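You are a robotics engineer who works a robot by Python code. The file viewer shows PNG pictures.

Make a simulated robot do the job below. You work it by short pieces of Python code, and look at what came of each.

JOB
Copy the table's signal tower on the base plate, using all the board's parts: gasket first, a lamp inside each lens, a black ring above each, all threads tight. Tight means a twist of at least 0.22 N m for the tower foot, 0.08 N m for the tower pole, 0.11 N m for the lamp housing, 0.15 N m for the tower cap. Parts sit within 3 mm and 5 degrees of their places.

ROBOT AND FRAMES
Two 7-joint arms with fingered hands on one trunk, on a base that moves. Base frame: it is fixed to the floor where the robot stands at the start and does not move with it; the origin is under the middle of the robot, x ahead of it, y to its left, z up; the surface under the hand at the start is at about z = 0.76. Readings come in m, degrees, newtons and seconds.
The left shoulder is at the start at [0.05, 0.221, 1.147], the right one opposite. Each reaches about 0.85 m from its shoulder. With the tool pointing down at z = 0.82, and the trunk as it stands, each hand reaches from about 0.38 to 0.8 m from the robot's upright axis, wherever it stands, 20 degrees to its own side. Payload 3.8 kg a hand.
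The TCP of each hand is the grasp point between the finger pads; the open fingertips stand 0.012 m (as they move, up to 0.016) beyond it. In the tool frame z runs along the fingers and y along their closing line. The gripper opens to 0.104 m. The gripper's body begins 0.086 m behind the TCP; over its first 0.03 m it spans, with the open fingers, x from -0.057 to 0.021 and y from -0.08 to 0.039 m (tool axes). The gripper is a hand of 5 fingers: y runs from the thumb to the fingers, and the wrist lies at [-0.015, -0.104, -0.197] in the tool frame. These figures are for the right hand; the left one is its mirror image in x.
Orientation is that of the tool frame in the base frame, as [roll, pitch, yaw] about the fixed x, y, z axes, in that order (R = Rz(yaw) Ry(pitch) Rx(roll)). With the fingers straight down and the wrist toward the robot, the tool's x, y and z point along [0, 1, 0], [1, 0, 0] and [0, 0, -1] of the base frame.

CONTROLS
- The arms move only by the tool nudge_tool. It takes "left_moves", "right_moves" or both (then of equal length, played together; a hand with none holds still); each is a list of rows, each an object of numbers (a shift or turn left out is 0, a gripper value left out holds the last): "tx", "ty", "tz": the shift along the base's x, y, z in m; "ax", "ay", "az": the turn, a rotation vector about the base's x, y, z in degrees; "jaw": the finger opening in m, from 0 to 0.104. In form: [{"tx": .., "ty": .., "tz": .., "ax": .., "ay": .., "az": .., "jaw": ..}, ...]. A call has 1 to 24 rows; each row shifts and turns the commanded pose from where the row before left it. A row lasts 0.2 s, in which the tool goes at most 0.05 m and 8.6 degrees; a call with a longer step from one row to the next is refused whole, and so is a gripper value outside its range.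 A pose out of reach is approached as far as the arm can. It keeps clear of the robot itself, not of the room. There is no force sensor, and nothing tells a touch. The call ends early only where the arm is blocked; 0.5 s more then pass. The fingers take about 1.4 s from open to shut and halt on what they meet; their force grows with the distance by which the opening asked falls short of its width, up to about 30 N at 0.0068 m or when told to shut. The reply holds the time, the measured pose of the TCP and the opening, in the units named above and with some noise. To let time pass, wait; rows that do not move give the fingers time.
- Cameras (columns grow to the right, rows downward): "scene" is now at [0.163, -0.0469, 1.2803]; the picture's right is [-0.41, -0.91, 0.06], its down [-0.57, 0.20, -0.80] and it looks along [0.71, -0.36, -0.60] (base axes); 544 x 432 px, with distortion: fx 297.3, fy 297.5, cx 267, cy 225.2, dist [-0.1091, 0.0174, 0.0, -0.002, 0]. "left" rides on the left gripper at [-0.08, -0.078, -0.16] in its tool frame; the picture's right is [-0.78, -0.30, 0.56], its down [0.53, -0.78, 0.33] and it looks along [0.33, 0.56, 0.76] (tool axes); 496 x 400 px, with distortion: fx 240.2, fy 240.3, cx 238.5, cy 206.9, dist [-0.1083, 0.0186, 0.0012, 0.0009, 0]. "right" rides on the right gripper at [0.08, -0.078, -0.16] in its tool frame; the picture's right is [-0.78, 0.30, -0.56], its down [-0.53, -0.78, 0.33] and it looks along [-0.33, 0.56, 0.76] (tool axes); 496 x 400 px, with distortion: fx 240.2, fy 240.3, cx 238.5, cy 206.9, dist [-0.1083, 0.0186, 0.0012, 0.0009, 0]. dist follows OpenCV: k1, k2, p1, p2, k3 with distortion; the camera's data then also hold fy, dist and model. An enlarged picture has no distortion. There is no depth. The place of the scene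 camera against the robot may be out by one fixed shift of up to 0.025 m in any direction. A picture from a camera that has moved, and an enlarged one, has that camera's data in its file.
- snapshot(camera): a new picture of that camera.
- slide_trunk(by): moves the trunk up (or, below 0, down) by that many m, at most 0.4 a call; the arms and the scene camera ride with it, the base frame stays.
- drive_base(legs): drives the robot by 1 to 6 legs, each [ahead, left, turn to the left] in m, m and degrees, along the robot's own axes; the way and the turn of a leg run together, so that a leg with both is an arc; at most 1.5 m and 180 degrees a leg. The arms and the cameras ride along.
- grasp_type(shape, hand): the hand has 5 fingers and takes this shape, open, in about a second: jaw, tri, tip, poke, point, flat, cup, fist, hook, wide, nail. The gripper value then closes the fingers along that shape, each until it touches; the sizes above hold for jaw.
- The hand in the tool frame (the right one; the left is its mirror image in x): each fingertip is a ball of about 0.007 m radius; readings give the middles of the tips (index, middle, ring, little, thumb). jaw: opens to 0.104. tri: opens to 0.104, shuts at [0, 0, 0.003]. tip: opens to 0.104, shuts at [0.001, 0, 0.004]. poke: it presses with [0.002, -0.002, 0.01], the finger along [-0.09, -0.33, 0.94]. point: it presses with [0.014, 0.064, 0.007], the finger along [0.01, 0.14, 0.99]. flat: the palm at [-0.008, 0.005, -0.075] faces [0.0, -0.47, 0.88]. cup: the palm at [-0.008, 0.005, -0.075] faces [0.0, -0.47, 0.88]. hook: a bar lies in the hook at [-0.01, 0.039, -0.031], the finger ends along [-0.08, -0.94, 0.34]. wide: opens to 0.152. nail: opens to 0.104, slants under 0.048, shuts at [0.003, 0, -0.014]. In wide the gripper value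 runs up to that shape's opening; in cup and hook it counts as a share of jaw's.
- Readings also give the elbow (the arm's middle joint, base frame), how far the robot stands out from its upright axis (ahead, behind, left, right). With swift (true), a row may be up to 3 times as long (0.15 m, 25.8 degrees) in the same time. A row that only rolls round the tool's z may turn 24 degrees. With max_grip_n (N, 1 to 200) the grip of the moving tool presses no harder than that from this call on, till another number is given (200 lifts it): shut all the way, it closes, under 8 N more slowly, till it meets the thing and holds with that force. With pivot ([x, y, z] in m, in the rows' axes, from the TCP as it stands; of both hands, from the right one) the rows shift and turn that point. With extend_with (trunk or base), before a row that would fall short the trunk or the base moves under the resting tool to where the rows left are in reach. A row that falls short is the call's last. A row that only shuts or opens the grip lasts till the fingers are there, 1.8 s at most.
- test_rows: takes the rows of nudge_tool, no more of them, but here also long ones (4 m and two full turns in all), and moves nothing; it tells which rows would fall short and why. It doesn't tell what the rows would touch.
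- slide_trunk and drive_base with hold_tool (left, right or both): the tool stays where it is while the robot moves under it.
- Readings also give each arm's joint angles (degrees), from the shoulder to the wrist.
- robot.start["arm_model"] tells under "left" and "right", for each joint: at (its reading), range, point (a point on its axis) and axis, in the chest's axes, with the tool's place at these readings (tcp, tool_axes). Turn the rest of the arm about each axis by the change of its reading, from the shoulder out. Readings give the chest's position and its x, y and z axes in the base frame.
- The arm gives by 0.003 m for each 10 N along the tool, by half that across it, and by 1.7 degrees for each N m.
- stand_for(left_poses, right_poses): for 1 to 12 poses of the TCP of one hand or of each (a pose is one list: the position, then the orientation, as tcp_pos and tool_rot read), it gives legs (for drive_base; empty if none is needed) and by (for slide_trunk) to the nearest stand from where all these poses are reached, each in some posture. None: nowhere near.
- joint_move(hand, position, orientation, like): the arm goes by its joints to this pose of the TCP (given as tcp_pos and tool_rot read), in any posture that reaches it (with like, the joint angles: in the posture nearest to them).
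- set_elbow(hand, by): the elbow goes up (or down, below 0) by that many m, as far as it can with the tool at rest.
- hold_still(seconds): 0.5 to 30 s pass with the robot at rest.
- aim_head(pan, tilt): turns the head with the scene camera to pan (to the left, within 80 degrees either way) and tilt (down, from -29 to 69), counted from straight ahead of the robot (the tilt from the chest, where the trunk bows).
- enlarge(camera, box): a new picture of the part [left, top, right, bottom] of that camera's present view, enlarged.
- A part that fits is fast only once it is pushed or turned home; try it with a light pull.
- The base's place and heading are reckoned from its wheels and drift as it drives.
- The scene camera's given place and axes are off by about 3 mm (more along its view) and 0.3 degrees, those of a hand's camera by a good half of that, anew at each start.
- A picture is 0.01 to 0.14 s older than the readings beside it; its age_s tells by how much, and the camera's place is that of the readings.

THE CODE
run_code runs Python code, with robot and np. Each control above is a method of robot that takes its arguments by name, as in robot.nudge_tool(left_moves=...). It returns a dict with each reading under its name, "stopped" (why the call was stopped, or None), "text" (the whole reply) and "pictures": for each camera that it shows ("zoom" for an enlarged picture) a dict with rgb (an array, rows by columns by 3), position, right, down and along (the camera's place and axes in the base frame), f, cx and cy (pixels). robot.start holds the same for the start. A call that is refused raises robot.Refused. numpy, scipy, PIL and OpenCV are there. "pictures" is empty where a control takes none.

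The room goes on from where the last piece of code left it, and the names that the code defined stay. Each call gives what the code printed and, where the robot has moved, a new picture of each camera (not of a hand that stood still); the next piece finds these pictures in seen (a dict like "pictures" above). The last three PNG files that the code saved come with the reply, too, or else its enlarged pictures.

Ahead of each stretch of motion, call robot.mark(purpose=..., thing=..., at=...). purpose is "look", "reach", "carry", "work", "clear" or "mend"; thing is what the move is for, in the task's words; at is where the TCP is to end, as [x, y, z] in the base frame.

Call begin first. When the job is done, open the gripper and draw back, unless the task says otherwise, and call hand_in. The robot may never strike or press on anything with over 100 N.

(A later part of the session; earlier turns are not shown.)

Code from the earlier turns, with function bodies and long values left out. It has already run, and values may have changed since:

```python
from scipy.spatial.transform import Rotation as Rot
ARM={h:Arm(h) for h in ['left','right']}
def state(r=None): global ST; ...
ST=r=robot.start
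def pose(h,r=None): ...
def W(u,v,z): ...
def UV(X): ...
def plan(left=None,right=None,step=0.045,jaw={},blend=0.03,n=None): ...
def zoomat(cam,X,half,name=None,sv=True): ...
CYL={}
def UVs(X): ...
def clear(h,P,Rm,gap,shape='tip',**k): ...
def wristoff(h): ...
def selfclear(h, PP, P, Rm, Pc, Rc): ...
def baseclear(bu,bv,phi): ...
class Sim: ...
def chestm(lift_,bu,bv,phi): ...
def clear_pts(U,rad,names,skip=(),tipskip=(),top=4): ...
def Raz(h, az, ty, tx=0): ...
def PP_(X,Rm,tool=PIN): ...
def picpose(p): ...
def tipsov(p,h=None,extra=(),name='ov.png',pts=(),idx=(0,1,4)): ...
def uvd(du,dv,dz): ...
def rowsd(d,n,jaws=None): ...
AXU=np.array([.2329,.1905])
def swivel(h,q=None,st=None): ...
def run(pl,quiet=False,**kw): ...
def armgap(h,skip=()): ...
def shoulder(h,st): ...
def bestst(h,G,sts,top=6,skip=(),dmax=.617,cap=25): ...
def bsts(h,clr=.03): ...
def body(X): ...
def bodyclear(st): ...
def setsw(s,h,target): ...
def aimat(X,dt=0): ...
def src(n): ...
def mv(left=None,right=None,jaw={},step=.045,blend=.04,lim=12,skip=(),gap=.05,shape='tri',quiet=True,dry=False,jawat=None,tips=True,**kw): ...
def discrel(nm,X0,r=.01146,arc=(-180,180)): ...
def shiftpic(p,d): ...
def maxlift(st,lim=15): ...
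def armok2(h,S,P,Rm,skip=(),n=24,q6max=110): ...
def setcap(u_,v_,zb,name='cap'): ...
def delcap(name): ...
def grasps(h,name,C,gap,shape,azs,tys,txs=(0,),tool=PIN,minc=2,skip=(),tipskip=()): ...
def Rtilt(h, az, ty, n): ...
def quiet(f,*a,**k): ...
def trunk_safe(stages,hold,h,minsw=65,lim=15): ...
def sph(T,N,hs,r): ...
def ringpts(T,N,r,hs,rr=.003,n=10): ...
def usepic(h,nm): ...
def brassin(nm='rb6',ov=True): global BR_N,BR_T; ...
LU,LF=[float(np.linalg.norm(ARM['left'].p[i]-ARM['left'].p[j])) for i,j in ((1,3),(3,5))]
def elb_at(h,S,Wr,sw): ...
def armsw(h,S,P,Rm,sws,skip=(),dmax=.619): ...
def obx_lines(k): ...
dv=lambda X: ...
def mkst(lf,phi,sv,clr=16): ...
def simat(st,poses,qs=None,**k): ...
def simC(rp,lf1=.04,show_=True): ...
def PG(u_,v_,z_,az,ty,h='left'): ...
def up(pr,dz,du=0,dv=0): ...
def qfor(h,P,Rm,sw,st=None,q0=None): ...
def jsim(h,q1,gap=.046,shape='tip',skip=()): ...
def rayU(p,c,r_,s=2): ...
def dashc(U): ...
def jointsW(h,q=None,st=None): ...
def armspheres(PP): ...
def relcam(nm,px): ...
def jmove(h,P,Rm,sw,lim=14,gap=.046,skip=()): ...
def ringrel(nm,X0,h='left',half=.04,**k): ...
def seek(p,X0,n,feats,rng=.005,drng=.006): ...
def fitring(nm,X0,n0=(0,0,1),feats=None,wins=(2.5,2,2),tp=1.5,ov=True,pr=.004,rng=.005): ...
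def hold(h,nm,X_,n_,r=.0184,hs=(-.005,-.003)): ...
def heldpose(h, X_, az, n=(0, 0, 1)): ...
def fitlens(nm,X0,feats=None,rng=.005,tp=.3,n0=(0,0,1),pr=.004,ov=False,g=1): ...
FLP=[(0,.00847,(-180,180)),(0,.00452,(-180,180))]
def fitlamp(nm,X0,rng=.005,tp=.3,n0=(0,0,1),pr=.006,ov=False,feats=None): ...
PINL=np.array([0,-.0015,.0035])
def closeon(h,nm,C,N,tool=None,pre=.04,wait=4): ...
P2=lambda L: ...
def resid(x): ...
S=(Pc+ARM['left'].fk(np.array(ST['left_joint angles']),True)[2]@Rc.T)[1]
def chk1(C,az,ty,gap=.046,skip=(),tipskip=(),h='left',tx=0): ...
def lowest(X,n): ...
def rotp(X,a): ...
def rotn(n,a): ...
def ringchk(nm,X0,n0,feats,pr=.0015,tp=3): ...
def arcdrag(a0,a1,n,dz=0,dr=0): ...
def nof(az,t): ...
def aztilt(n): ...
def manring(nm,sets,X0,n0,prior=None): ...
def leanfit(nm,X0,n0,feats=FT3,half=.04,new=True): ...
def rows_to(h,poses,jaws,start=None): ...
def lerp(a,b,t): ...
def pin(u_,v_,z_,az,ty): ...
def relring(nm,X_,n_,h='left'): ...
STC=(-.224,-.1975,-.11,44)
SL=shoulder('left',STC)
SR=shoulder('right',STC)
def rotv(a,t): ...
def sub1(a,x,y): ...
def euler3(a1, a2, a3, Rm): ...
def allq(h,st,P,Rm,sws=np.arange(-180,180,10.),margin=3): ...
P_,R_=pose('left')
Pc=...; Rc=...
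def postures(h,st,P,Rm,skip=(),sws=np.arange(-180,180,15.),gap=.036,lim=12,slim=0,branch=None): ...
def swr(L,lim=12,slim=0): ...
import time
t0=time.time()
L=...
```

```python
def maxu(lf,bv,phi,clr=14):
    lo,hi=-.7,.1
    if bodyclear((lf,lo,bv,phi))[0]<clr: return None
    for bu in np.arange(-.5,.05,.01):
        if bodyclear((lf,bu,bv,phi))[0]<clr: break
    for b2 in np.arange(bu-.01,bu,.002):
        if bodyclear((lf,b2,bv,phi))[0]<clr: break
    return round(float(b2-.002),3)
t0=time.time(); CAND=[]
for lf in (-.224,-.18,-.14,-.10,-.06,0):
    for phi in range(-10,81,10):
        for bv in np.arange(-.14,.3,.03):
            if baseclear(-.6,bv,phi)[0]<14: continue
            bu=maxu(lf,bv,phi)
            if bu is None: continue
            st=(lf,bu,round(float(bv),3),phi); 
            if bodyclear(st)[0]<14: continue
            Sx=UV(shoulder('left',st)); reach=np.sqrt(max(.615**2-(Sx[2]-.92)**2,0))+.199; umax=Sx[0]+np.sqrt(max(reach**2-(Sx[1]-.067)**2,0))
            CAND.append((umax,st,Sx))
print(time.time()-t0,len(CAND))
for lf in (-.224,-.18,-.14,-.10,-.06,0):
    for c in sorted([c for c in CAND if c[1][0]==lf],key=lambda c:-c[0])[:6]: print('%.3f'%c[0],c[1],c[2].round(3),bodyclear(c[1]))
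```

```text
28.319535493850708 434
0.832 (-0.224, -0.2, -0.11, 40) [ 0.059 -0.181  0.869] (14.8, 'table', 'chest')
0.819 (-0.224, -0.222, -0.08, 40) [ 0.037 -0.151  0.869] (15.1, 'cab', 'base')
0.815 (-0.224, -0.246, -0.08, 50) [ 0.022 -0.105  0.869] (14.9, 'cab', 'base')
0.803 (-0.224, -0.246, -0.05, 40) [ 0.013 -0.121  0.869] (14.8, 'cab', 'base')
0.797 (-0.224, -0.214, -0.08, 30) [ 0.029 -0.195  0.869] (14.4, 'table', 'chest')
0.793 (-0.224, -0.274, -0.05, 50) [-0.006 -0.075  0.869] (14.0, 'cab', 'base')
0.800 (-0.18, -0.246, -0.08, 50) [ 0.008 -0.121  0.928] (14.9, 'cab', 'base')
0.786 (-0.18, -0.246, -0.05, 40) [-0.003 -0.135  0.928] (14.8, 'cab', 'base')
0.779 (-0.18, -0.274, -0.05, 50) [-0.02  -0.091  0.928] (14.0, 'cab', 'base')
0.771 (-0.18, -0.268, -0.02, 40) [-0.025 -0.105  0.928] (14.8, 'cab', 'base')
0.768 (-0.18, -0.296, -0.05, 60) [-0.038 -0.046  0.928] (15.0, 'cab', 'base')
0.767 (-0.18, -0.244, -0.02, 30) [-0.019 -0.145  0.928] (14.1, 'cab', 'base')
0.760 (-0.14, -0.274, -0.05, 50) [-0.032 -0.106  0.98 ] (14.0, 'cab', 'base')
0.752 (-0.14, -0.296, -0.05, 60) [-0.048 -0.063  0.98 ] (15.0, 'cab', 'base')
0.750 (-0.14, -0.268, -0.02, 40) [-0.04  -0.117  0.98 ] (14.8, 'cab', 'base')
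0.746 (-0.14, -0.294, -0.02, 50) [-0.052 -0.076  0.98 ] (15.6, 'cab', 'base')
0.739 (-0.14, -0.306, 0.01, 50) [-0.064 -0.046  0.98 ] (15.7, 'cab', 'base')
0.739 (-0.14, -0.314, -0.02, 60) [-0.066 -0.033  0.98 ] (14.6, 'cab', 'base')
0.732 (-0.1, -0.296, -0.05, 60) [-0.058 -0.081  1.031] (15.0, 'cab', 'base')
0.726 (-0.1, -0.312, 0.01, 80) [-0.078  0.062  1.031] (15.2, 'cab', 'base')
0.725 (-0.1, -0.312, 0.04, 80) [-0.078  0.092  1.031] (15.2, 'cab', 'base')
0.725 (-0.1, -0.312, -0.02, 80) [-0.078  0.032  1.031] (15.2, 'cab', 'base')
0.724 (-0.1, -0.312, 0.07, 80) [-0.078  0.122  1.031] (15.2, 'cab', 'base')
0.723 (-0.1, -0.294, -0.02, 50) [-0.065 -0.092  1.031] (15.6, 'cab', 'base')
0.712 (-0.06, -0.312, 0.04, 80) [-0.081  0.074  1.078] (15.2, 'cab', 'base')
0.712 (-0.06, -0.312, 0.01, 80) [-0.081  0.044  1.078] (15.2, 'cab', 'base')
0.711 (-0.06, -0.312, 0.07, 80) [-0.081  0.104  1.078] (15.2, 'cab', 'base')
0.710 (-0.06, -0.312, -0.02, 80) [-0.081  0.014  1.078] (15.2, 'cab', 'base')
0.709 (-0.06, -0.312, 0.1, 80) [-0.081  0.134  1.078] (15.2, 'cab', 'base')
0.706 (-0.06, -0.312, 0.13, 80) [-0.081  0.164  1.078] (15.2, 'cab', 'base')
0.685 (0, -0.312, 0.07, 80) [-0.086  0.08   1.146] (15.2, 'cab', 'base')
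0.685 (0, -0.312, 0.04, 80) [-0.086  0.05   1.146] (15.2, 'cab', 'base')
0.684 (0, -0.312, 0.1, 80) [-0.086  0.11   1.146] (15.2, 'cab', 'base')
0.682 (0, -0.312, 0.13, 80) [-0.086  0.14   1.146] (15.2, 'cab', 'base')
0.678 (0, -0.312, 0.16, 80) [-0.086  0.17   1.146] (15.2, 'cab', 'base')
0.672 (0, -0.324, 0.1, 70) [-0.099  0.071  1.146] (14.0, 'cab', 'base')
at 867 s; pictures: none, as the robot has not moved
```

```python
def rodroom(st,ty=55,zs=(1.24,1.01),azs=range(-190,-59,15),lim=25,h='left',show=False):
    tab={}
    for az in azs:
        sets=[]
        for z in zs:
            P,Rm=PP_(W(*AXU,z),Raz(h,az,ty),PINL)
            if clear(h,P,Rm,.036,'tip',skip=('rod','housing','pole'),top=1)[0][0]<lim: sets.append(set()); continue
            L=postures(h,st,P,Rm,branch=-1,sws=np.arange(-60,121,15.)); sets.append(set(int(x[0]) for x in L if x[2][0]>=lim and x[3]>=0))
        tab[az]=sorted(set.intersection(*sets))
    if show: print({k:(v[0],v[-1]) for k,v in tab.items() if v})
    return tab
t0=time.time()
for lf in (-.14,-.10,-.06,0):
    for c in sorted([c for c in CAND if c[1][0]==lf],key=lambda c:-c[0])[:14]:
        tab=rodroom(c[1]); print('%.3f'%c[0],c[1],c[2].round(3),sum(len(v) for v in tab.values()),{k:(v[0],v[-1]) for k,v in tab.items() if v})
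print(time.time()-t0)
```

```text
0.760 (-0.14, -0.274, -0.05, 50) [-0.032 -0.106  0.98 ] 0 {}
0.752 (-0.14, -0.296, -0.05, 60) [-0.048 -0.063  0.98 ] 0 {}
0.750 (-0.14, -0.268, -0.02, 40) [-0.04  -0.117  0.98 ] 0 {}
0.746 (-0.14, -0.294, -0.02, 50) [-0.052 -0.076  0.98 ] 0 {}
0.739 (-0.14, -0.306, 0.01, 50) [-0.064 -0.046  0.98 ] 0 {}
0.739 (-0.14, -0.314, -0.02, 60) [-0.066 -0.033  0.98 ] 0 {}
0.737 (-0.14, -0.288, 0.01, 40) [-0.06  -0.087  0.98 ] 0 {}
0.736 (-0.14, -0.312, -0.02, 80) [-0.075  0.052  0.98 ] 0 {}
0.736 (-0.14, -0.312, 0.01, 80) [-0.075  0.082  0.98 ] 0 {}
0.735 (-0.14, -0.312, 0.04, 80) [-0.075  0.112  0.98 ] 0 {}
0.734 (-0.14, -0.262, 0.01, 30) [-0.054 -0.125  0.98 ] 0 {}
0.734 (-0.14, -0.296, 0.04, 40) [-0.068 -0.057  0.98 ] 0 {}
0.733 (-0.14, -0.324, 0.04, 70) [-0.078  0.07   0.98 ] 0 {}
0.733 (-0.14, -0.324, 0.01, 70) [-0.078  0.04   0.98 ] 0 {}
0.732 (-0.1, -0.296, -0.05, 60) [-0.058 -0.081  1.031] 0 {}
0.726 (-0.1, -0.312, 0.01, 80) [-0.078  0.062  1.031] 0 {}
0.725 (-0.1, -0.312, 0.04, 80) [-0.078  0.092  1.031] 0 {}
0.725 (-0.1, -0.312, -0.02, 80) [-0.078  0.032  1.031] 0 {}
0.724 (-0.1, -0.312, 0.07, 80) [-0.078  0.122  1.031] 0 {}
0.723 (-0.1, -0.294, -0.02, 50) [-0.065 -0.092  1.031] 0 {}
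0.721 (-0.1, -0.312, 0.1, 80) [-0.078  0.152  1.031] 0 {}
0.719 (-0.1, -0.324, 0.07, 70) [-0.085  0.081  1.031] 0 {}
0.719 (-0.1, -0.324, 0.04, 70) [-0.085  0.051  1.031] 0 {}
0.719 (-0.1, -0.314, -0.02, 60) [-0.076 -0.051  1.031] 0 {}
0.718 (-0.1, -0.324, 0.1, 70) [-0.085  0.111  1.031] 0 {}
0.718 (-0.1, -0.324, 0.01, 70) [-0.085  0.021  1.031] 0 {}
0.718 (-0.1, -0.312, 0.13, 80) [-0.078  0.182  1.031] 1 {-70: (30, 30)}
0.716 (-0.1, -0.306, 0.01, 50) [-0.077 -0.062  1.031] 0 {}
0.712 (-0.06, -0.312, 0.04, 80) [-0.081  0.074  1.078] 1 {-70: (15, 15)}
0.712 (-0.06, -0.312, 0.01, 80) [-0.081  0.044  1.078] 0 {}
0.711 (-0.06, -0.312, 0.07, 80) [-0.081  0.104  1.078] 0 {}
0.710 (-0.06, -0.312, -0.02, 80) [-0.081  0.014  1.078] 0 {}
0.709 (-0.06, -0.312, 0.1, 80) [-0.081  0.134  1.078] 0 {}
0.706 (-0.06, -0.312, 0.13, 80) [-0.081  0.164  1.078] 0 {}
0.702 (-0.06, -0.324, 0.07, 70) [-0.091  0.063  1.078] 1 {-70: (15, 15)}
0.702 (-0.06, -0.324, 0.1, 70) [-0.091  0.093  1.078] 0 {}
0.702 (-0.06, -0.312, 0.16, 80) [-0.081  0.194  1.078] 1 {-70: (30, 30)}
0.702 (-0.06, -0.324, 0.04, 70) [-0.091  0.033  1.078] 0 {}
0.700 (-0.06, -0.324, 0.13, 70) [-0.091  0.123  1.078] 0 {}
0.700 (-0.06, -0.324, 0.01, 70) [-0.091  0.003  1.078] 0 {}
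0.694 (-0.06, -0.328, 0.1, 60) [-0.1    0.053  1.078] 0 {}
0.692 (-0.06, -0.328, 0.07, 60) [-0.1    0.023  1.078] 0 {}
0.685 (0, -0.312, 0.07, 80) [-0.086  0.08   1.146] 1 {-70: (15, 15)}
0.685 (0, -0.312, 0.04, 80) [-0.086  0.05   1.146] 0 {}
0.684 (0, -0.312, 0.1, 80) [-0.086  0.11   1.146] 0 {}
0.682 (0, -0.312, 0.13, 80) [-0.086  0.14   1.146] 0 {}
0.678 (0, -0.312, 0.16, 80) [-0.086  0.17   1.146] 1 {-115: (15, 15)}
0.672 (0, -0.324, 0.1, 70) [-0.099  0.071  1.146] 0 {}
0.671 (0, -0.324, 0.07, 70) [-0.099  0.041  1.146] 0 {}
0.671 (0, -0.324, 0.13, 70) [-0.099  0.101  1.146] 0 {}
0.625 (0, -0.362, 0.1, 60) [-0.146  0.032  1.146] 0 {}
0.580 (0, -0.416, 0.01, 80) [-0.19   0.02   1.146] 9 {-190: (-30, -15), -175: (-30, -15), -160: (-45, -30), -145: (-60, 30), -130: (15, 15)}
0.564 (0, -0.43, 0.04, 70) [-0.205  0.011  1.146] 10 {-190: (-30, -15), -175: (-30, -15), -160: (-30, -30), -145: (-60, 30), -130: (15, 15), -115: (0, 0)}
0.553 (0, -0.432, 0.07, 60) [-0.216  0.002  1.146] 7 {-190: (-15, -15), -175: (-15, -15), -160: (-30, -30), -145: (-45, 30), -130: (15, 15), -115: (0, 0)}
0.545 (0, -0.424, 0.1, 50) [-0.223 -0.004  1.146] 5 {-190: (-15, -15), -175: (-15, -15), -130: (0, 15), -115: (0, 0)}
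0.540 (0, -0.454, -0.02, 80) [-0.228 -0.01   1.146] 17 {-190: (-45, -15), -175: (-45, -15), -160: (-60, -15), -145: (-60, 15), -130: (-60, 15), -115: (0, 0)}
20.395358085632324
at 867 s; pictures: none, as the robot has not moved
```

```python
for st in [(.2,-.343,.246,24.8),(.075,-.343,.246,24.8),(0,-.343,.246,24.8),(-.06,-.343,.246,24.8)]:
    print(st,UV(shoulder('left',st)).round(3),bodyclear(st))
    for ty in (25,40,55,65,75):
        print('  ',ty,end=' '); rodroom(st,ty,show=True,lim=20)
for st in [STC,(-.14,-.296,-.05,60),(-.14,-.312,.04,80),(-.06,-.312,.07,80),(-.06,-.324,.1,70)]:
    print(st,UV(shoulder('left',st)).round(3),bodyclear(st))
    for ty in (55,65,75,85):
        print('  ',ty,end=' '); rodroom(st,ty,show=True,lim=20,azs=range(-190,-29,15))
```

```text
(0.2, -0.343, 0.246, 24.8) [-0.241  0.05   1.355] (64.4, 'screen', 'shl')
   25 {-160: (0, 15), -145: (0, 15), -130: (0, 0), -115: (0, 0)}
   40 {-175: (15, 15), -160: (15, 15), -145: (0, 15), -130: (0, 0), -115: (0, 0), -100: (0, 0)}
   55 {-190: (15, 30), -175: (15, 15), -160: (15, 15), -145: (15, 15), -130: (0, 0), -115: (0, 0)}
   65 {-190: (15, 15), -175: (15, 15), -160: (15, 15), -145: (15, 15), -130: (0, 15), -115: (-45, 0)}
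   75 {-190: (15, 15), -175: (15, 15), -160: (15, 15), -145: (15, 15), -130: (15, 15)}
(0.075, -0.343, 0.246, 24.8) [-0.223  0.058  1.226] (60.8, 'screen', 'shl')
   25 {}
   40 {-130: (15, 15), -115: (15, 15)}
   55 {-160: (15, 30), -145: (0, 30), -130: (0, 15), -115: (0, 15)}
   65 {-190: (15, 15), -175: (15, 45), -160: (15, 30), -145: (15, 30), -130: (0, 15), -115: (-15, 0)}
   75 {-190: (15, 30), -175: (15, 45), -160: (15, 30), -145: (15, 30), -130: (15, 15)}
(0, -0.343, 0.246, 24.8) [-0.205  0.066  1.146] (60.7, 'screen', 'shl')
   25 {}
   40 {-100: (15, 15)}
   55 {-160: (45, 45), -145: (30, 30), -130: (15, 15), -115: (0, 15)}
   65 {-145: (0, 30), -130: (0, 15), -115: (0, 0)}
   75 {-190: (15, 15), -175: (15, 60), -145: (15, 30), -130: (0, 15)}
(-0.06, -0.343, 0.246, 24.8) [-0.183  0.076  1.078] (75.4, 'cab', 'base')
   25 {}
   40 {}
   55 {-145: (30, 30), -130: (15, 15), -115: (15, 15)}
   65 {-130: (15, 15)}
   75 {-130: (0, 15)}
(-0.224, -0.1975, -0.11, 44) [ 0.066 -0.163  0.869] (12.0, 'cab', 'base')
   55 {-40: (30, 30)}
   65 {-40: (30, 30)}
   75 {-55: (15, 15), -40: (30, 45)}
   85 {-55: (15, 15), -40: (30, 45)}
(-0.14, -0.296, -0.05, 60) [-0.048 -0.063  0.98 ] (15.0, 'cab', 'base')
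   55 {-55: (15, 15)}
   65 {-55: (15, 15), -40: (30, 30)}
   75 {-55: (15, 15), -40: (30, 30)}
   85 {-55: (15, 15), -40: (30, 45)}
(-0.14, -0.312, 0.04, 80) [-0.075  0.112  0.98 ] (15.2, 'cab', 'base')
   55 {-55: (45, 45)}
   65 {-55: (30, 45)}
   75 {-55: (45, 45), -40: (45, 45)}
   85 {-55: (45, 45)}
(-0.06, -0.312, 0.07, 80) [-0.081  0.104  1.078] (15.2, 'cab', 'base')
   55 {-55: (30, 30)}
   65 {-55: (30, 30), -40: (45, 45)}
   75 {-55: (30, 30), -40: (45, 45)}
   85 {-55: (30, 30), -40: (45, 45)}
(-0.06, -0.324, 0.1, 70) [-0.091  0.093  1.078] (14.0, 'cab', 'base')
   55 {-55: (30, 30)}
   65 {-55: (30, 30)}
   75 {-55: (30, 30), -40: (45, 45)}
   85 {-55: (30, 30), -40: (45, 45)}
at 867 s; pictures: none, as the robot has not moved
```

```python
STT=(.075,-.343,.246,24.8)
BOARDP=('blue','green','yellow','red','lamp1','lamp2','lamp3','lamp4','ring1','ring2','st1','st2')
def spotok(st,u_,v_,z_,ty,azs,lim=20,gap=.046,sws=np.arange(-120,136,15.),skip=()):
    out={}
    for az in azs:
        P,Rm=PP_(W(u_,v_,z_),Raz('left',az,ty),PINL)
        if np.linalg.norm(P+Rm@wristoff('left')-shoulder('left',st))>.617: continue
        if clear('left',P,Rm,gap,'tip',top=1,skip=skip)[0][0]<8: continue
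        w=swr(postures('left',st,P,Rm,branch=-1,sws=sws,skip=skip),lim)
        if w not in '-x': out[az]=w
    return out
t0=time.time()
for v_ in (.035,.085,.135):
    for u_ in (.28,.34,.40,.46,.52,.58):
        print(u_,v_,'corner',spotok(STC,u_,v_,.80,55,range(-190,-69,20)),'| tower',spotok(STT,u_,v_,.80,50,range(-200,-119,20)))
print(time.time()-t0)
```

```text
0.28 0.035 corner {-70: '15..30'} | tower {-200: '15..60', -180: '-120..-120,15..60', -160: '-120..-90,15..60', -140: '-120..60', -120: '-120..45'}
0.34 0.035 corner {-90: '0..30', -70: '15..30'} | tower {-200: '0..60', -180: '-120..-105,0..60', -160: '-120..60', -140: '-120..45', -120: '-120..45'}
0.4 0.035 corner {-190: '135..135', -110: '0..30', -90: '0..30'} | tower {-200: '-120..-105,-60..75', -180: '-120..60', -160: '-120..60', -140: '-120..45'}
0.46 0.035 corner {-190: '120..135', -170: '15..15,75..90', -130: '0..30', -110: '-15..30'} | tower {-200: '-120..-120,-90..90', -180: '-120..75', -160: '-120..75'}
0.52 0.035 corner {-190: '135..135', -170: '15..105', -150: '0..45', -130: '0..45'} | tower {}
0.58 0.035 corner {-190: '90..90', -170: '15..105', -150: '0..60'} | tower {}
0.28 0.085 corner {-70: '15..45'} | tower {-200: '15..60', -180: '15..60', -160: '-120..-120,15..60', -140: '-120..-45,0..60', -120: '-120..60'}
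0.34 0.085 corner {-90: '0..30', -70: '15..45,135..135'} | tower {-180: '0..60', -160: '-120..-90,-45..-45,0..60', -140: '-120..60', -120: '-120..45'}
0.4 0.085 corner {-110: '0..45', -90: '0..45,135..135'} | tower {-180: '-120..-105,-45..60', -160: '-120..60', -140: '-120..60'}
0.46 0.085 corner {-190: '120..120', -170: '90..90', -150: '0..75', -130: '0..45', -110: '0..45,135..135'} | tower {-180: '-120..90', -160: '-120..75'}
0.52 0.085 corner {-190: '135..135', -170: '30..105', -150: '0..75,120..120', -130: '0..45'} | tower {}
0.58 0.085 corner {-190: '90..90', -170: '30..105', -150: '0..120', -130: '0..60,120..120'} | tower {}
0.28 0.135 corner {-70: '0..60,135..135'} | tower {-180: '15..60', -160: '15..60', -140: '-120..-105,0..60', -120: '-120..60'}
0.34 0.135 corner {-170: '120..120', -90: '0..45,135..135'} | tower {-160: '-120..-120,0..60', -140: '-120..60', -120: '-120..60'}
0.4 0.135 corner {-150: '30..105', -110: '0..45,135..135', -90: '0..60,135..135'} | tower {-160: '-120..60', -140: '-120..60'}
0.46 0.135 corner {-150: '30..105', -130: '0..60,120..120', -110: '0..60,135..135', -90: '0..60,135..135'} | tower {-160: '-120..90'}
0.52 0.135 corner {-150: '30..120', -130: '0..75,105..120', -110: '0..60,120..135'} | tower {}
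0.58 0.135 corner {-170: '45..105', -150: '30..120', -130: '0..135', -110: '-120..-105,0..30'} | tower {}
4.581677198410034
at 867 s; pictures: none, as the robot has not moved
```

```python
for st in [(.2,-.343,.246,24.8),(.15,-.30,.246,24.8),(.15,-.29,.28,18),(.075,-.29,.28,18)]:
    print(st,UV(shoulder('left',st)).round(3),UV(shoulder('right',st)).round(3),bodyclear(st))
    print('  R',end=' '); rodroom(st,23,zs=(1.205,.985),azs=range(-220,-139,10),h='right',show=True,lim=20)
    for ty in (45,55): print('  L',ty,end=' '); rodroom(st,ty,show=True,lim=20)
XL4=fitlamp('l9',W(.8505,.117,.817),ov=False)[0] if False else W(.8505,.117,.817)
for az in (-22,-15,-8):
    for ty in (45,50,54):
        for dz_ in (.008,.011):
            P,Rm=PP_(XL4-[0,0,dz_],Raz('left',az,ty),PINL); print(az,ty,dz_,clear('left',P,Rm,.026,'tip',tipskip=('lamp4',),top=3),armsw('left',S,P,Rm,(-80,-95,-110))[0])
```

```text
(0.2, -0.343, 0.246, 24.8) [-0.241  0.05   1.355] [-0.426  0.451  1.355] (64.4, 'screen', 'shl')
  R {}
  L 45 {-190: (15, 15), -175: (15, 15), -160: (15, 15), -145: (15, 15), -130: (0, 0), -115: (0, 0), -100: (0, 0), -85: (0, 0)}
  L 55 {-190: (15, 30), -175: (15, 15), -160: (15, 15), -145: (15, 15), -130: (0, 0), -115: (0, 0)}
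(0.15, -0.3, 0.246, 24.8) [-0.192  0.052  1.304] [-0.377  0.454  1.304] (32.4, 'cab', 'base')
  R {}
  L 45 {-160: (15, 15), -145: (15, 15), -130: (15, 15), -115: (0, 15)}
  L 55 {-190: (0, 0), -175: (15, 15), -145: (15, 15), -130: (15, 15), -115: (0, 15)}
(0.15, -0.29, 0.28, 18) [-0.206  0.075  1.304] [-0.342  0.495  1.304] (33.5, 'cab', 'base')
  R {}
  L 45 {-160: (15, 15), -145: (15, 15), -130: (0, 15), -115: (0, 15)}
  L 55 {-190: (0, 0), -175: (15, 30), -160: (15, 30), -145: (15, 15), -130: (15, 15), -115: (0, 15)}
(0.075, -0.29, 0.28, 18) [-0.193  0.079  1.226] [-0.33   0.499  1.226] (33.5, 'cab', 'base')
  R {}
  L 45 {-145: (30, 30), -130: (15, 15), -115: (15, 15), -100: (15, 15)}
  L 55 {-160: (30, 30), -145: (15, 30), -130: (0, 15), -115: (0, 15)}
-22 45 0.008 [(4.6, 'red', 'tip'), (5.9, 'st1', 'thumb'), (6.5, 'st2', 'thumb')] (33.1, 'hood', 'wr')
-22 45 0.011 [(4.6, 'red', 'tip'), (5.9, 'st1', 'thumb'), (7.1, 'st2', 'thumb')] (34.4, 'hood', 'wr')
-22 50 0.008 [(4.4, 'red', 'tip'), (6.0, 'st1', 'thumb'), (6.8, 'st2', 'thumb')] (40.8, 'hood', 'wr')
-22 50 0.011 [(4.4, 'red', 'tip'), (6.0, 'st1', 'thumb'), (7.7, 'st2', 'thumb')] (42.4, 'hood', 'wr')
-22 54 0.008 [(4.2, 'red', 'tip'), (6.1, 'st1', 'thumb'), (7.2, 'st2', 'thumb')] (48.8, 'hood', 'wr')
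-22 54 0.011 [(4.2, 'red', 'tip'), (6.3, 'st1', 'thumb'), (8.3, 'st2', 'thumb')] (50.6, 'hood', 'wr')
-15 45 0.008 [(5.8, 'red', 'tip'), (9.9, 'st1', 'thumb'), (10.5, 'st2', 'thumb')] (13.2, 'hood', 'wr')
-15 45 0.011 [(5.8, 'red', 'tip'), (9.9, 'st1', 'thumb'), (11.0, 'st2', 'thumb')] (14.9, 'hood', 'wr')
-15 50 0.008 [(5.5, 'red', 'tip'), (10.0, 'st1', 'thumb'), (10.8, 'st2', 'thumb')] (22.1, 'hood', 'wr')
-15 50 0.011 [(5.5, 'red', 'tip'), (10.1, 'st1', 'thumb'), (11.5, 'st2', 'thumb')] (24.1, 'hood', 'wr')
-15 54 0.008 [(5.3, 'red', 'tip'), (10.2, 'st1', 'tip'), (11.2, 'st2', 'thumb')] (31.3, 'hood', 'wr')
-15 54 0.011 [(5.3, 'red', 'tip'), (10.4, 'st1', 'thumb'), (10.5, 'peg', 'little')] (33.6, 'hood', 'wr')
-8 45 0.008 [(-4.1, 'hood', 'wrist'), (7.3, 'red', 'tip'), (9.7, 'dash', 'wrist')] (-4.0, 'hood', 'wr')
-8 45 0.011 [(-1.8, 'hood', 'wrist'), (7.3, 'red', 'tip'), (11.5, 'dash', 'wrist')] (-1.7, 'hood', 'wr')
-8 50 0.008 [(6.7, 'hood', 'wrist'), (6.9, 'red', 'tip'), (11.4, 'st1', 'tip')] (6.8, 'hood', 'wr')
-8 50 0.011 [(6.9, 'red', 'tip'), (9.3, 'hood', 'wrist'), (12.8, 'lamp4', 'middle')] (9.4, 'hood', 'wr')
-8 54 0.008 [(6.7, 'red', 'tip'), (11.2, 'st1', 'tip'), (13.4, 'lamp4', 'middle')] (17.7, 'hood', 'wr')
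-8 54 0.011 [(6.7, 'red', 'tip'), (13.3, 'st1', 'tip'), (13.4, 'lamp4', 'middle')] (20.4, 'hood', 'wr')
at 867 s; pictures: none, as the robot has not moved
```

```python
usepic('left','l14'); P_,R_=pose('left')
robot.mark(purpose='reach',thing='lamp',at=pin(.8505,.117,.806,-16,50)[0].tolist())
path=[(P_+uvd(.002,.001,.017),Raz('left',-19,29)),pin(.8505,.110,.850,-22,44),pin(.8505,.118,.835,-19,50),pin(.8505,.118,.826,-17,50)]
s=mv(left=path,step=.016,blend=.008,gap=.044,shape='tip',dry=True)
pl=plan(left=path,step=.016,blend=.008); rows=pl['left_moves']; P=P_.copy()
for r_ in rows:
    P=P+[r_['tx'],r_['ty'],r_['tz']]; print(UV(P).round(3),end=' ')
```

```text
rows 13 clear [(-2.1, 'st2', 'l', 'tip'), (-1.6, 'st1', 'l', 'tip'), (-0.6, 'red', 'l', 'tip')] err 0.0000 
[0.849 0.07  0.837] [0.85  0.07  0.845] [0.851 0.074 0.85 ] [0.851 0.08  0.85 ] [0.851 0.086 0.851] [0.852 0.092 0.851] [0.852 0.098 0.852] [0.852 0.104 0.852] [0.852 0.11  0.852] [0.853 0.114 0.848] [0.853 0.118 0.841] [0.853 0.12  0.833] [0.853 0.12  0.828]
at 867 s; pictures: scene
```

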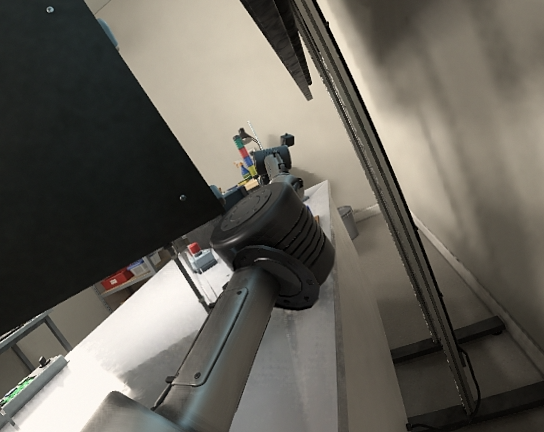

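```python
for i,r_ in enumerate(rows): r_['jaw']=.046 if i<3 else .026
r=run(pl,quiet=True); print(swivel('left'),armgap('left'),r['left_finger_gap'],UV(r['left_tcp_pos']))
zoomat('left',W(.8505,.117,.815),.04,'l15',sv=False); XL4,nL4=fitlamp('l15',W(.8505,.117,.817))
tipsov('l15',extra=[(XL4,.00845,nL4),(XL4,.0045,nL4)],idx=(0,4)); print(FLP)
```

```text
(-98.6, 0.145) [(26.0, 'hood', 'wr'), (37.9, 'table', 'shoulder')] 0.0271 [0.8519 0.121  0.8288]
axisfit [0.8503 0.1168 0.8152] tilt(u,v) deg [0. 0.] n 118 mad px 0.11
[(0, 0.00847, (-180, 180)), (0, 0.00452, (-180, 180))]
at 870 s; pictures: scene, left, ov.png
```

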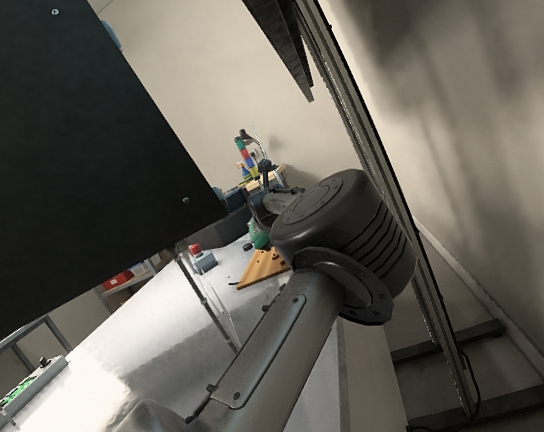

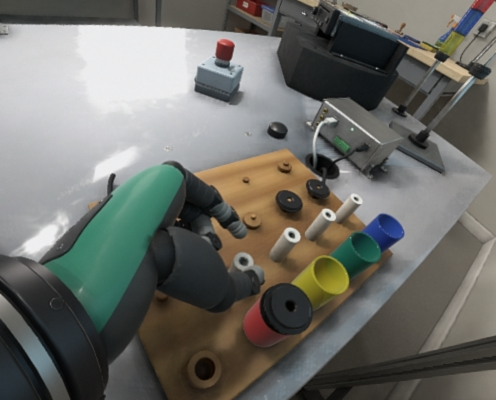

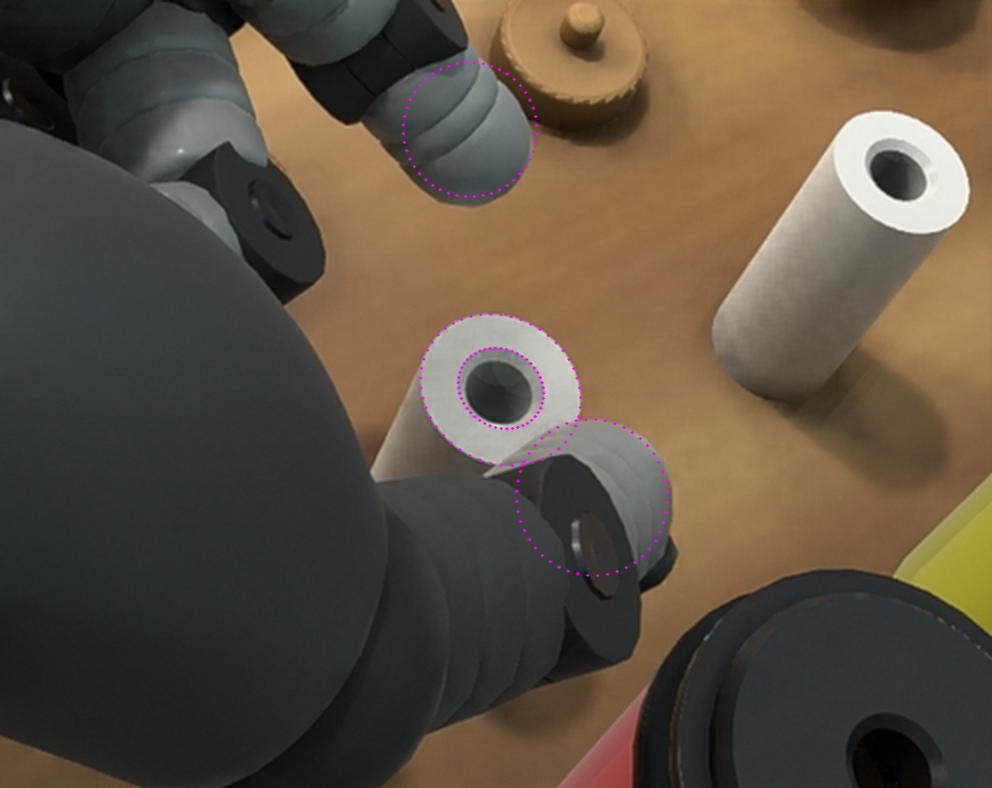

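```python
P_,R_=usepic('left','l15'); Pg=XL4-np.array([0,0,.0105])-R_@PINL; d=Pg-P_; print(d*1000)
rows=[dict(tx=float(d[0]*a),ty=float(d[1]*a),tz=float(d[2]*b)) for a,b in ((.7,.25),(.3,.45),(0,.3))]
r=robot.nudge_tool(left_moves=rows); state(r); print(r['stopped'],armgap('left'))
def rellamp(nm,X0,h='left',half=.035,n0=(0,0,1),tp=.3,new=True,feats=None):
    if new: zoomat(h,X0,half,nm,sv=False)
    X_,n_=fitlamp(nm,X0,n0=n0,tp=tp,feats=feats); P_,R_=picpose(nm); Tn=R_.T@(X_-P_); Nn=R_.T@n_; T=np.array(ST[h+'_fingertips'])[[0,4]]
    ex=np.cross([0,1,0],Nn); ex/=np.linalg.norm(ex); print('top in tool',(Tn*1000).round(1),'axis',Nn.round(3),'| nominal pinch: up %.1f side %.1f along %.1f'%((PINL-Tn)@Nn*1000,(PINL-Tn)@ex*1000,(PINL-Tn)[1]*1000),'| tips up',((T-Tn)@Nn*1000).round(1),'side',((T-Tn)@ex*1000).round(1),'gap',ST[h+'_finger_gap'],'t',ST['time'])
    tipsov(nm,extra=[(X_,.00845,n_),(X_,.0045,n_),(X_-n_*.0436,.00845,n_)],idx=(0,4)); return X_,n_
XL4,nL4=rellamp('l16',XL4)
```

```text
[  1.9964   1.1808 -21.4231]
None [(30.3, 'hood', 'wr'), (37.9, 'table', 'shoulder')]
axisfit [0.8503 0.1162 0.8166] tilt(u,v) deg [ 0. -0.] n 126 mad px 0.09
top in tool [-7.3 -3.2 -2.8] axis [-0.765  0.004 -0.644] | nominal pinch: up -9.7 side 0.1 along 1.7 | tips up [-8.7 -9.2] side [1.  0.1] gap 0.0271 t 870.9
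at 871 s; pictures: scene, left, ov.png
```

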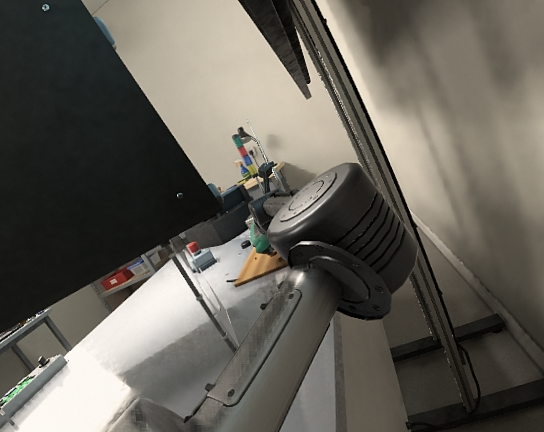

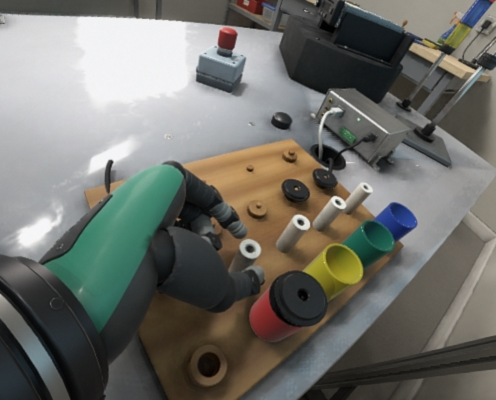

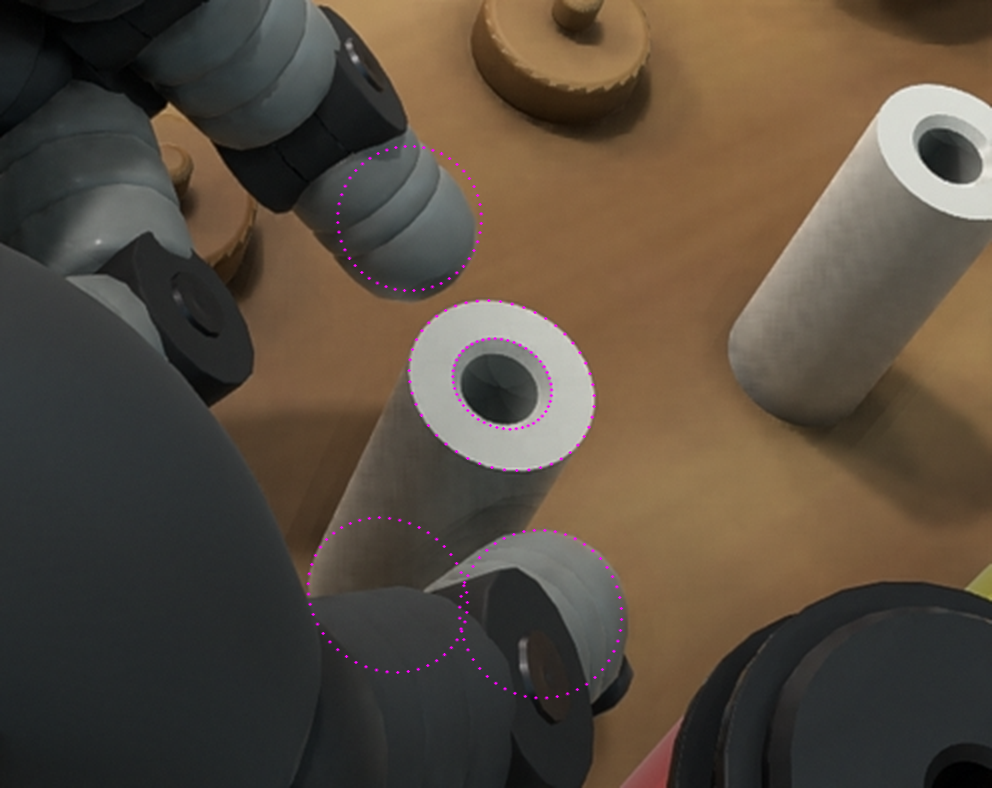

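```python
closeon('left','l16',XL4-np.array([0,0,.011]),3,pre=.026,wait=4)
XL4,nL4=rellamp('l17',XL4,tp=3)
```

```text
shift [ 1.4  1.1 -1.3]
872.7 0.0088 [[-0.0005, 0.0124, 0.0046], [-0.0005, -0.0151, 0.003], [0.0084, -0.0044, -0.0534]] None
axisfit [0.8519 0.1139 0.8164] tilt(u,v) deg [ 0.1 -1.4] n 119 mad px 0.09
top in tool [-9.  -2.8 -4.2] axis [-0.767 -0.02  -0.642] | nominal pinch: up -11.8 side 0.1 along 1.3 | tips up [-12.4 -10.9] side [1.3 0.1] gap 0.0088 t 872.7
at 873 s; pictures: scene, left, ov.png
```

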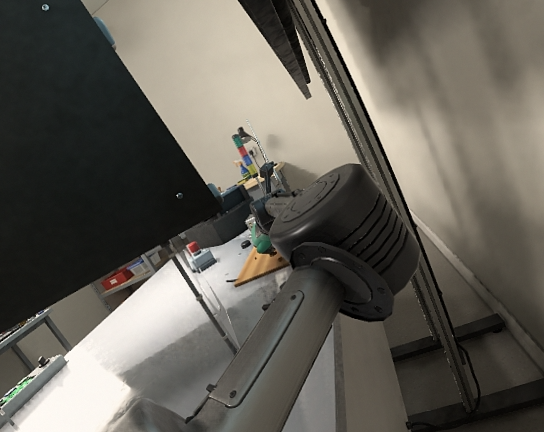

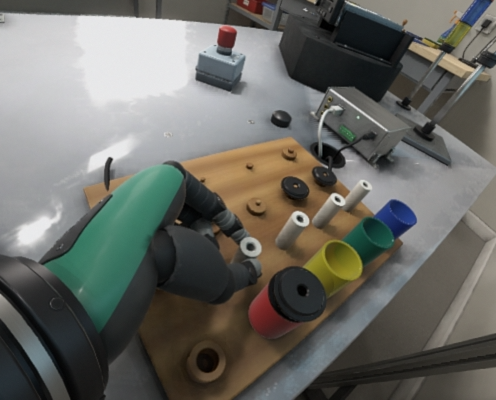

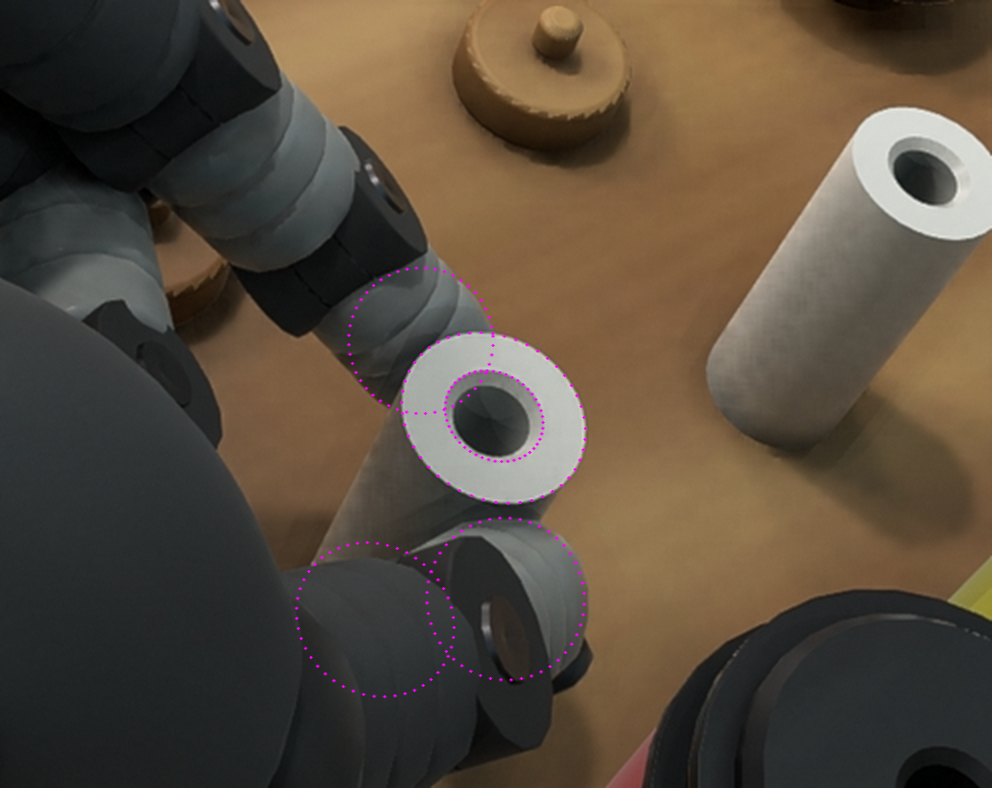

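```python
hold('left','l17',XL4,nL4,r=.0085,hs=(-.003,-.02,-.041))
robot.mark(purpose='carry',thing='lamp',at=W(*AXU,1.02).tolist())
d=uvd(-.0004,.0008,.006); r=robot.nudge_tool(left_moves=rowsd(d,2)+rowsd(np.array([0,0,.012]),2)); state(r); print(r['stopped'],r['left_finger_gap'],armgap('left'))
XL4,nL4=rellamp('l18',XL4+np.array([0,0,.018]),tp=3)
p=zoomat('left',XL4,.013,'l19')
```

```text
None 0.0088 [(23.7, 'hood', 'wr'), (35.3, 'dash', 'wr')]
axisfit [0.8517 0.1146 0.8342] tilt(u,v) deg [ 0.1 -1.9] n 126 mad px 0.10
top in tool [-8.8 -2.9 -4.1] axis [-0.768 -0.026 -0.639] | nominal pinch: up -11.7 side 0.2 along 1.4 | tips up [-12.4 -10.6] side [1.4 0.2] gap 0.0088 t 873.9
at 874 s; pictures: scene, left, ov.png, l19.png
```

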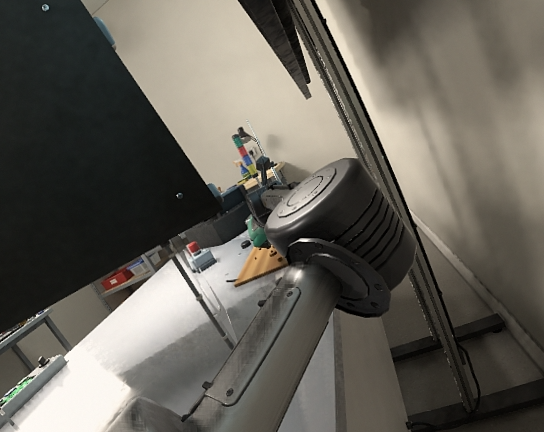

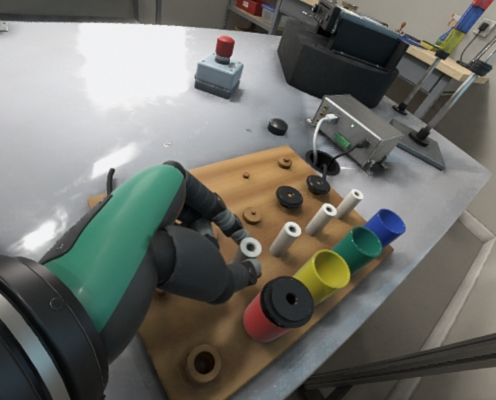

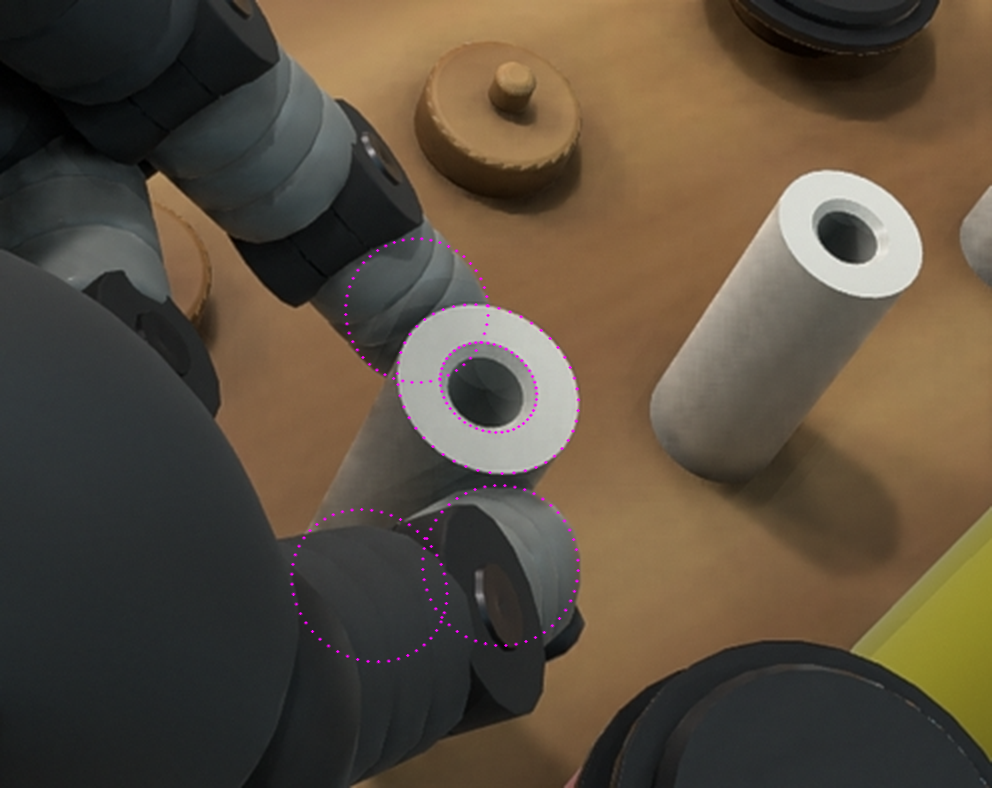

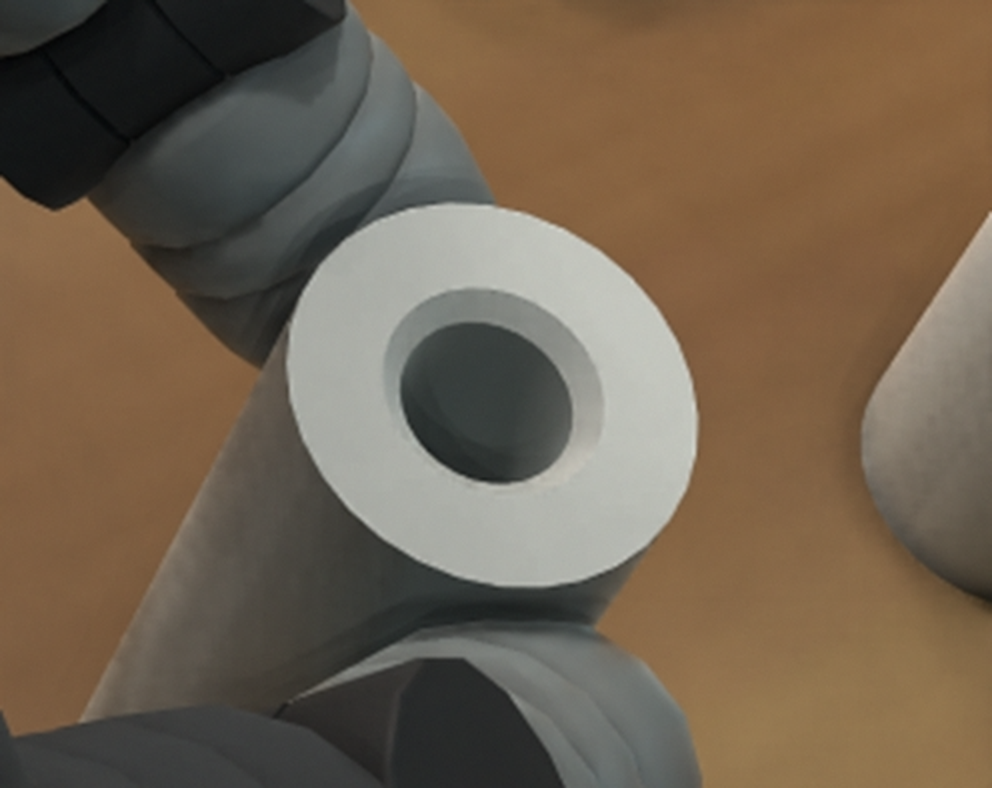

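```python
CYL.pop('lamp4',None); hold('left','l18',XL4,nL4,r=.0085,hs=(-.003,-.02,-.041))
gone=('blue','green','yellow','lamp1','lamp2','lamp3','ring1','ring2')
for st in [STC,(-.224,-.21,-.10,44)]:
  Sx=shoulder('left',st); print(st,UV(Sx),bodyclear(st))
  for ty in (58,62,66,70,75):
    for az in (-170,-163,-155):
        P,Rm=PP_(W(.8487,.068,.811),Raz('left',az,ty),PINL); D=np.linalg.norm(P+Rm@wristoff('left')-Sx)
        if D<.621: print(ty,az,'D %.3f'%D,clear('left',P,Rm,.046,'tip',skip=gone,top=3),swr(postures('left',st,P,Rm,branch=-1,skip=gone),10))
```

```text
(-0.224, -0.1975, -0.11, 44) [ 0.0659 -0.1631  0.8689] (12.0, 'cab', 'base')
58 -170 D 0.613 [(2.5, 'red', 'tip'), (5.0, 'st1', 'middle'), (7.0, 'st2', 'middle')] -135..135
58 -163 D 0.612 [(2.5, 'red', 'tip'), (5.0, 'st1', 'middle'), (6.9, 'st2', 'middle')] -150..135
58 -155 D 0.615 [(2.6, 'red', 'tip'), (5.0, 'st1', 'middle'), (6.7, 'st2', 'middle')] -150..150
62 -170 D 0.607 [(2.5, 'red', 'tip'), (6.1, 'st1', 'middle'), (8.7, 'st2', 'middle')] -120..-60,-15..135
62 -163 D 0.606 [(2.5, 'red', 'tip'), (6.1, 'st1', 'middle'), (8.6, 'st2', 'middle')] -150..-45,-15..135
62 -155 D 0.609 [(2.6, 'red', 'tip'), (6.1, 'st1', 'middle'), (8.4, 'st2', 'middle')] -150..45,135..150
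66 -170 D 0.602 [(2.5, 'red', 'tip'), (6.9, 'st1', 'tip'), (10.4, 'st2', 'middle')] -150..-150,-120..-75,0..135
66 -163 D 0.601 [(2.5, 'red', 'tip'), (6.9, 'st1', 'tip'), (10.2, 'st2', 'middle')] -150..-75,0..150
66 -155 D 0.604 [(2.6, 'red', 'tip'), (7.0, 'st1', 'tip'), (10.1, 'st2', 'middle')] -150..30,150..150
70 -170 D 0.598 [(2.5, 'red', 'tip'), (6.9, 'st1', 'tip'), (8.4, 'board', 'little')] -135..-75,0..120
70 -163 D 0.597 [(2.5, 'red', 'tip'), (7.0, 'st1', 'tip'), (9.5, 'board', 'little')] -150..-75,0..135
70 -155 D 0.601 [(2.6, 'red', 'tip'), (7.0, 'st1', 'tip'), (11.6, 'board', 'little')] -150..-75,-15..30
75 -170 D 0.595 [(2.5, 'red', 'tip'), (3.4, 'board', 'little'), (7.0, 'st1', 'tip')] -150..-90,15..105
75 -163 D 0.594 [(2.5, 'red', 'tip'), (4.3, 'board', 'little'), (7.0, 'st1', 'tip')] -150..-90,0..75,150..150
75 -155 D 0.598 [(2.6, 'red', 'tip'), (6.5, 'board', 'little'), (7.0, 'st1', 'tip')] -150..-75,-15..30,150..150
(-0.224, -0.21, -0.1, 44) [ 0.0534 -0.1531  0.8689] (14.2, 'cab', 'base')
58 -163 D 0.621 [(2.5, 'red', 'tip'), (5.0, 'st1', 'middle'), (6.9, 'st2', 'middle')] -150..135
62 -170 D 0.616 [(2.5, 'red', 'tip'), (6.1, 'st1', 'middle'), (8.7, 'st2', 'middle')] -120..135
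62 -163 D 0.615 [(2.5, 'red', 'tip'), (6.1, 'st1', 'middle'), (8.6, 'st2', 'middle')] -150..135
62 -155 D 0.619 [(2.6, 'red', 'tip'), (6.1, 'st1', 'middle'), (8.4, 'st2', 'middle')] -150..150
66 -170 D 0.611 [(2.5, 'red', 'tip'), (6.9, 'st1', 'tip'), (10.4, 'st2', 'middle')] -150..-150,-120..-60,-15..135
66 -163 D 0.610 [(2.5, 'red', 'tip'), (6.9, 'st1', 'tip'), (10.2, 'st2', 'middle')] -150..150
66 -155 D 0.615 [(2.6, 'red', 'tip'), (7.0, 'st1', 'tip'), (10.1, 'st2', 'middle')] -150..150
70 -170 D 0.607 [(2.5, 'red', 'tip'), (6.9, 'st1', 'tip'), (8.4, 'board', 'little')] -150..-150,-120..-75,0..135
70 -163 D 0.606 [(2.5, 'red', 'tip'), (7.0, 'st1', 'tip'), (9.5, 'board', 'little')] -150..-75,0..150
70 -155 D 0.611 [(2.6, 'red', 'tip'), (7.0, 'st1', 'tip'), (11.6, 'board', 'little')] -150..75,105..150
75 -170 D 0.604 [(2.5, 'red', 'tip'), (3.4, 'board', 'little'), (7.0, 'st1', 'tip')] -135..-75,15..105
75 -163 D 0.603 [(2.5, 'red', 'tip'), (4.3, 'board', 'little'), (7.0, 'st1', 'tip')] -150..-75,0..105,150..150
75 -155 D 0.608 [(2.6, 'red', 'tip'), (6.5, 'board', 'little'), (7.0, 'st1', 'tip')] -150..-75,-15..60,150..150
at 874 s; pictures: none, as the robot has not moved
```

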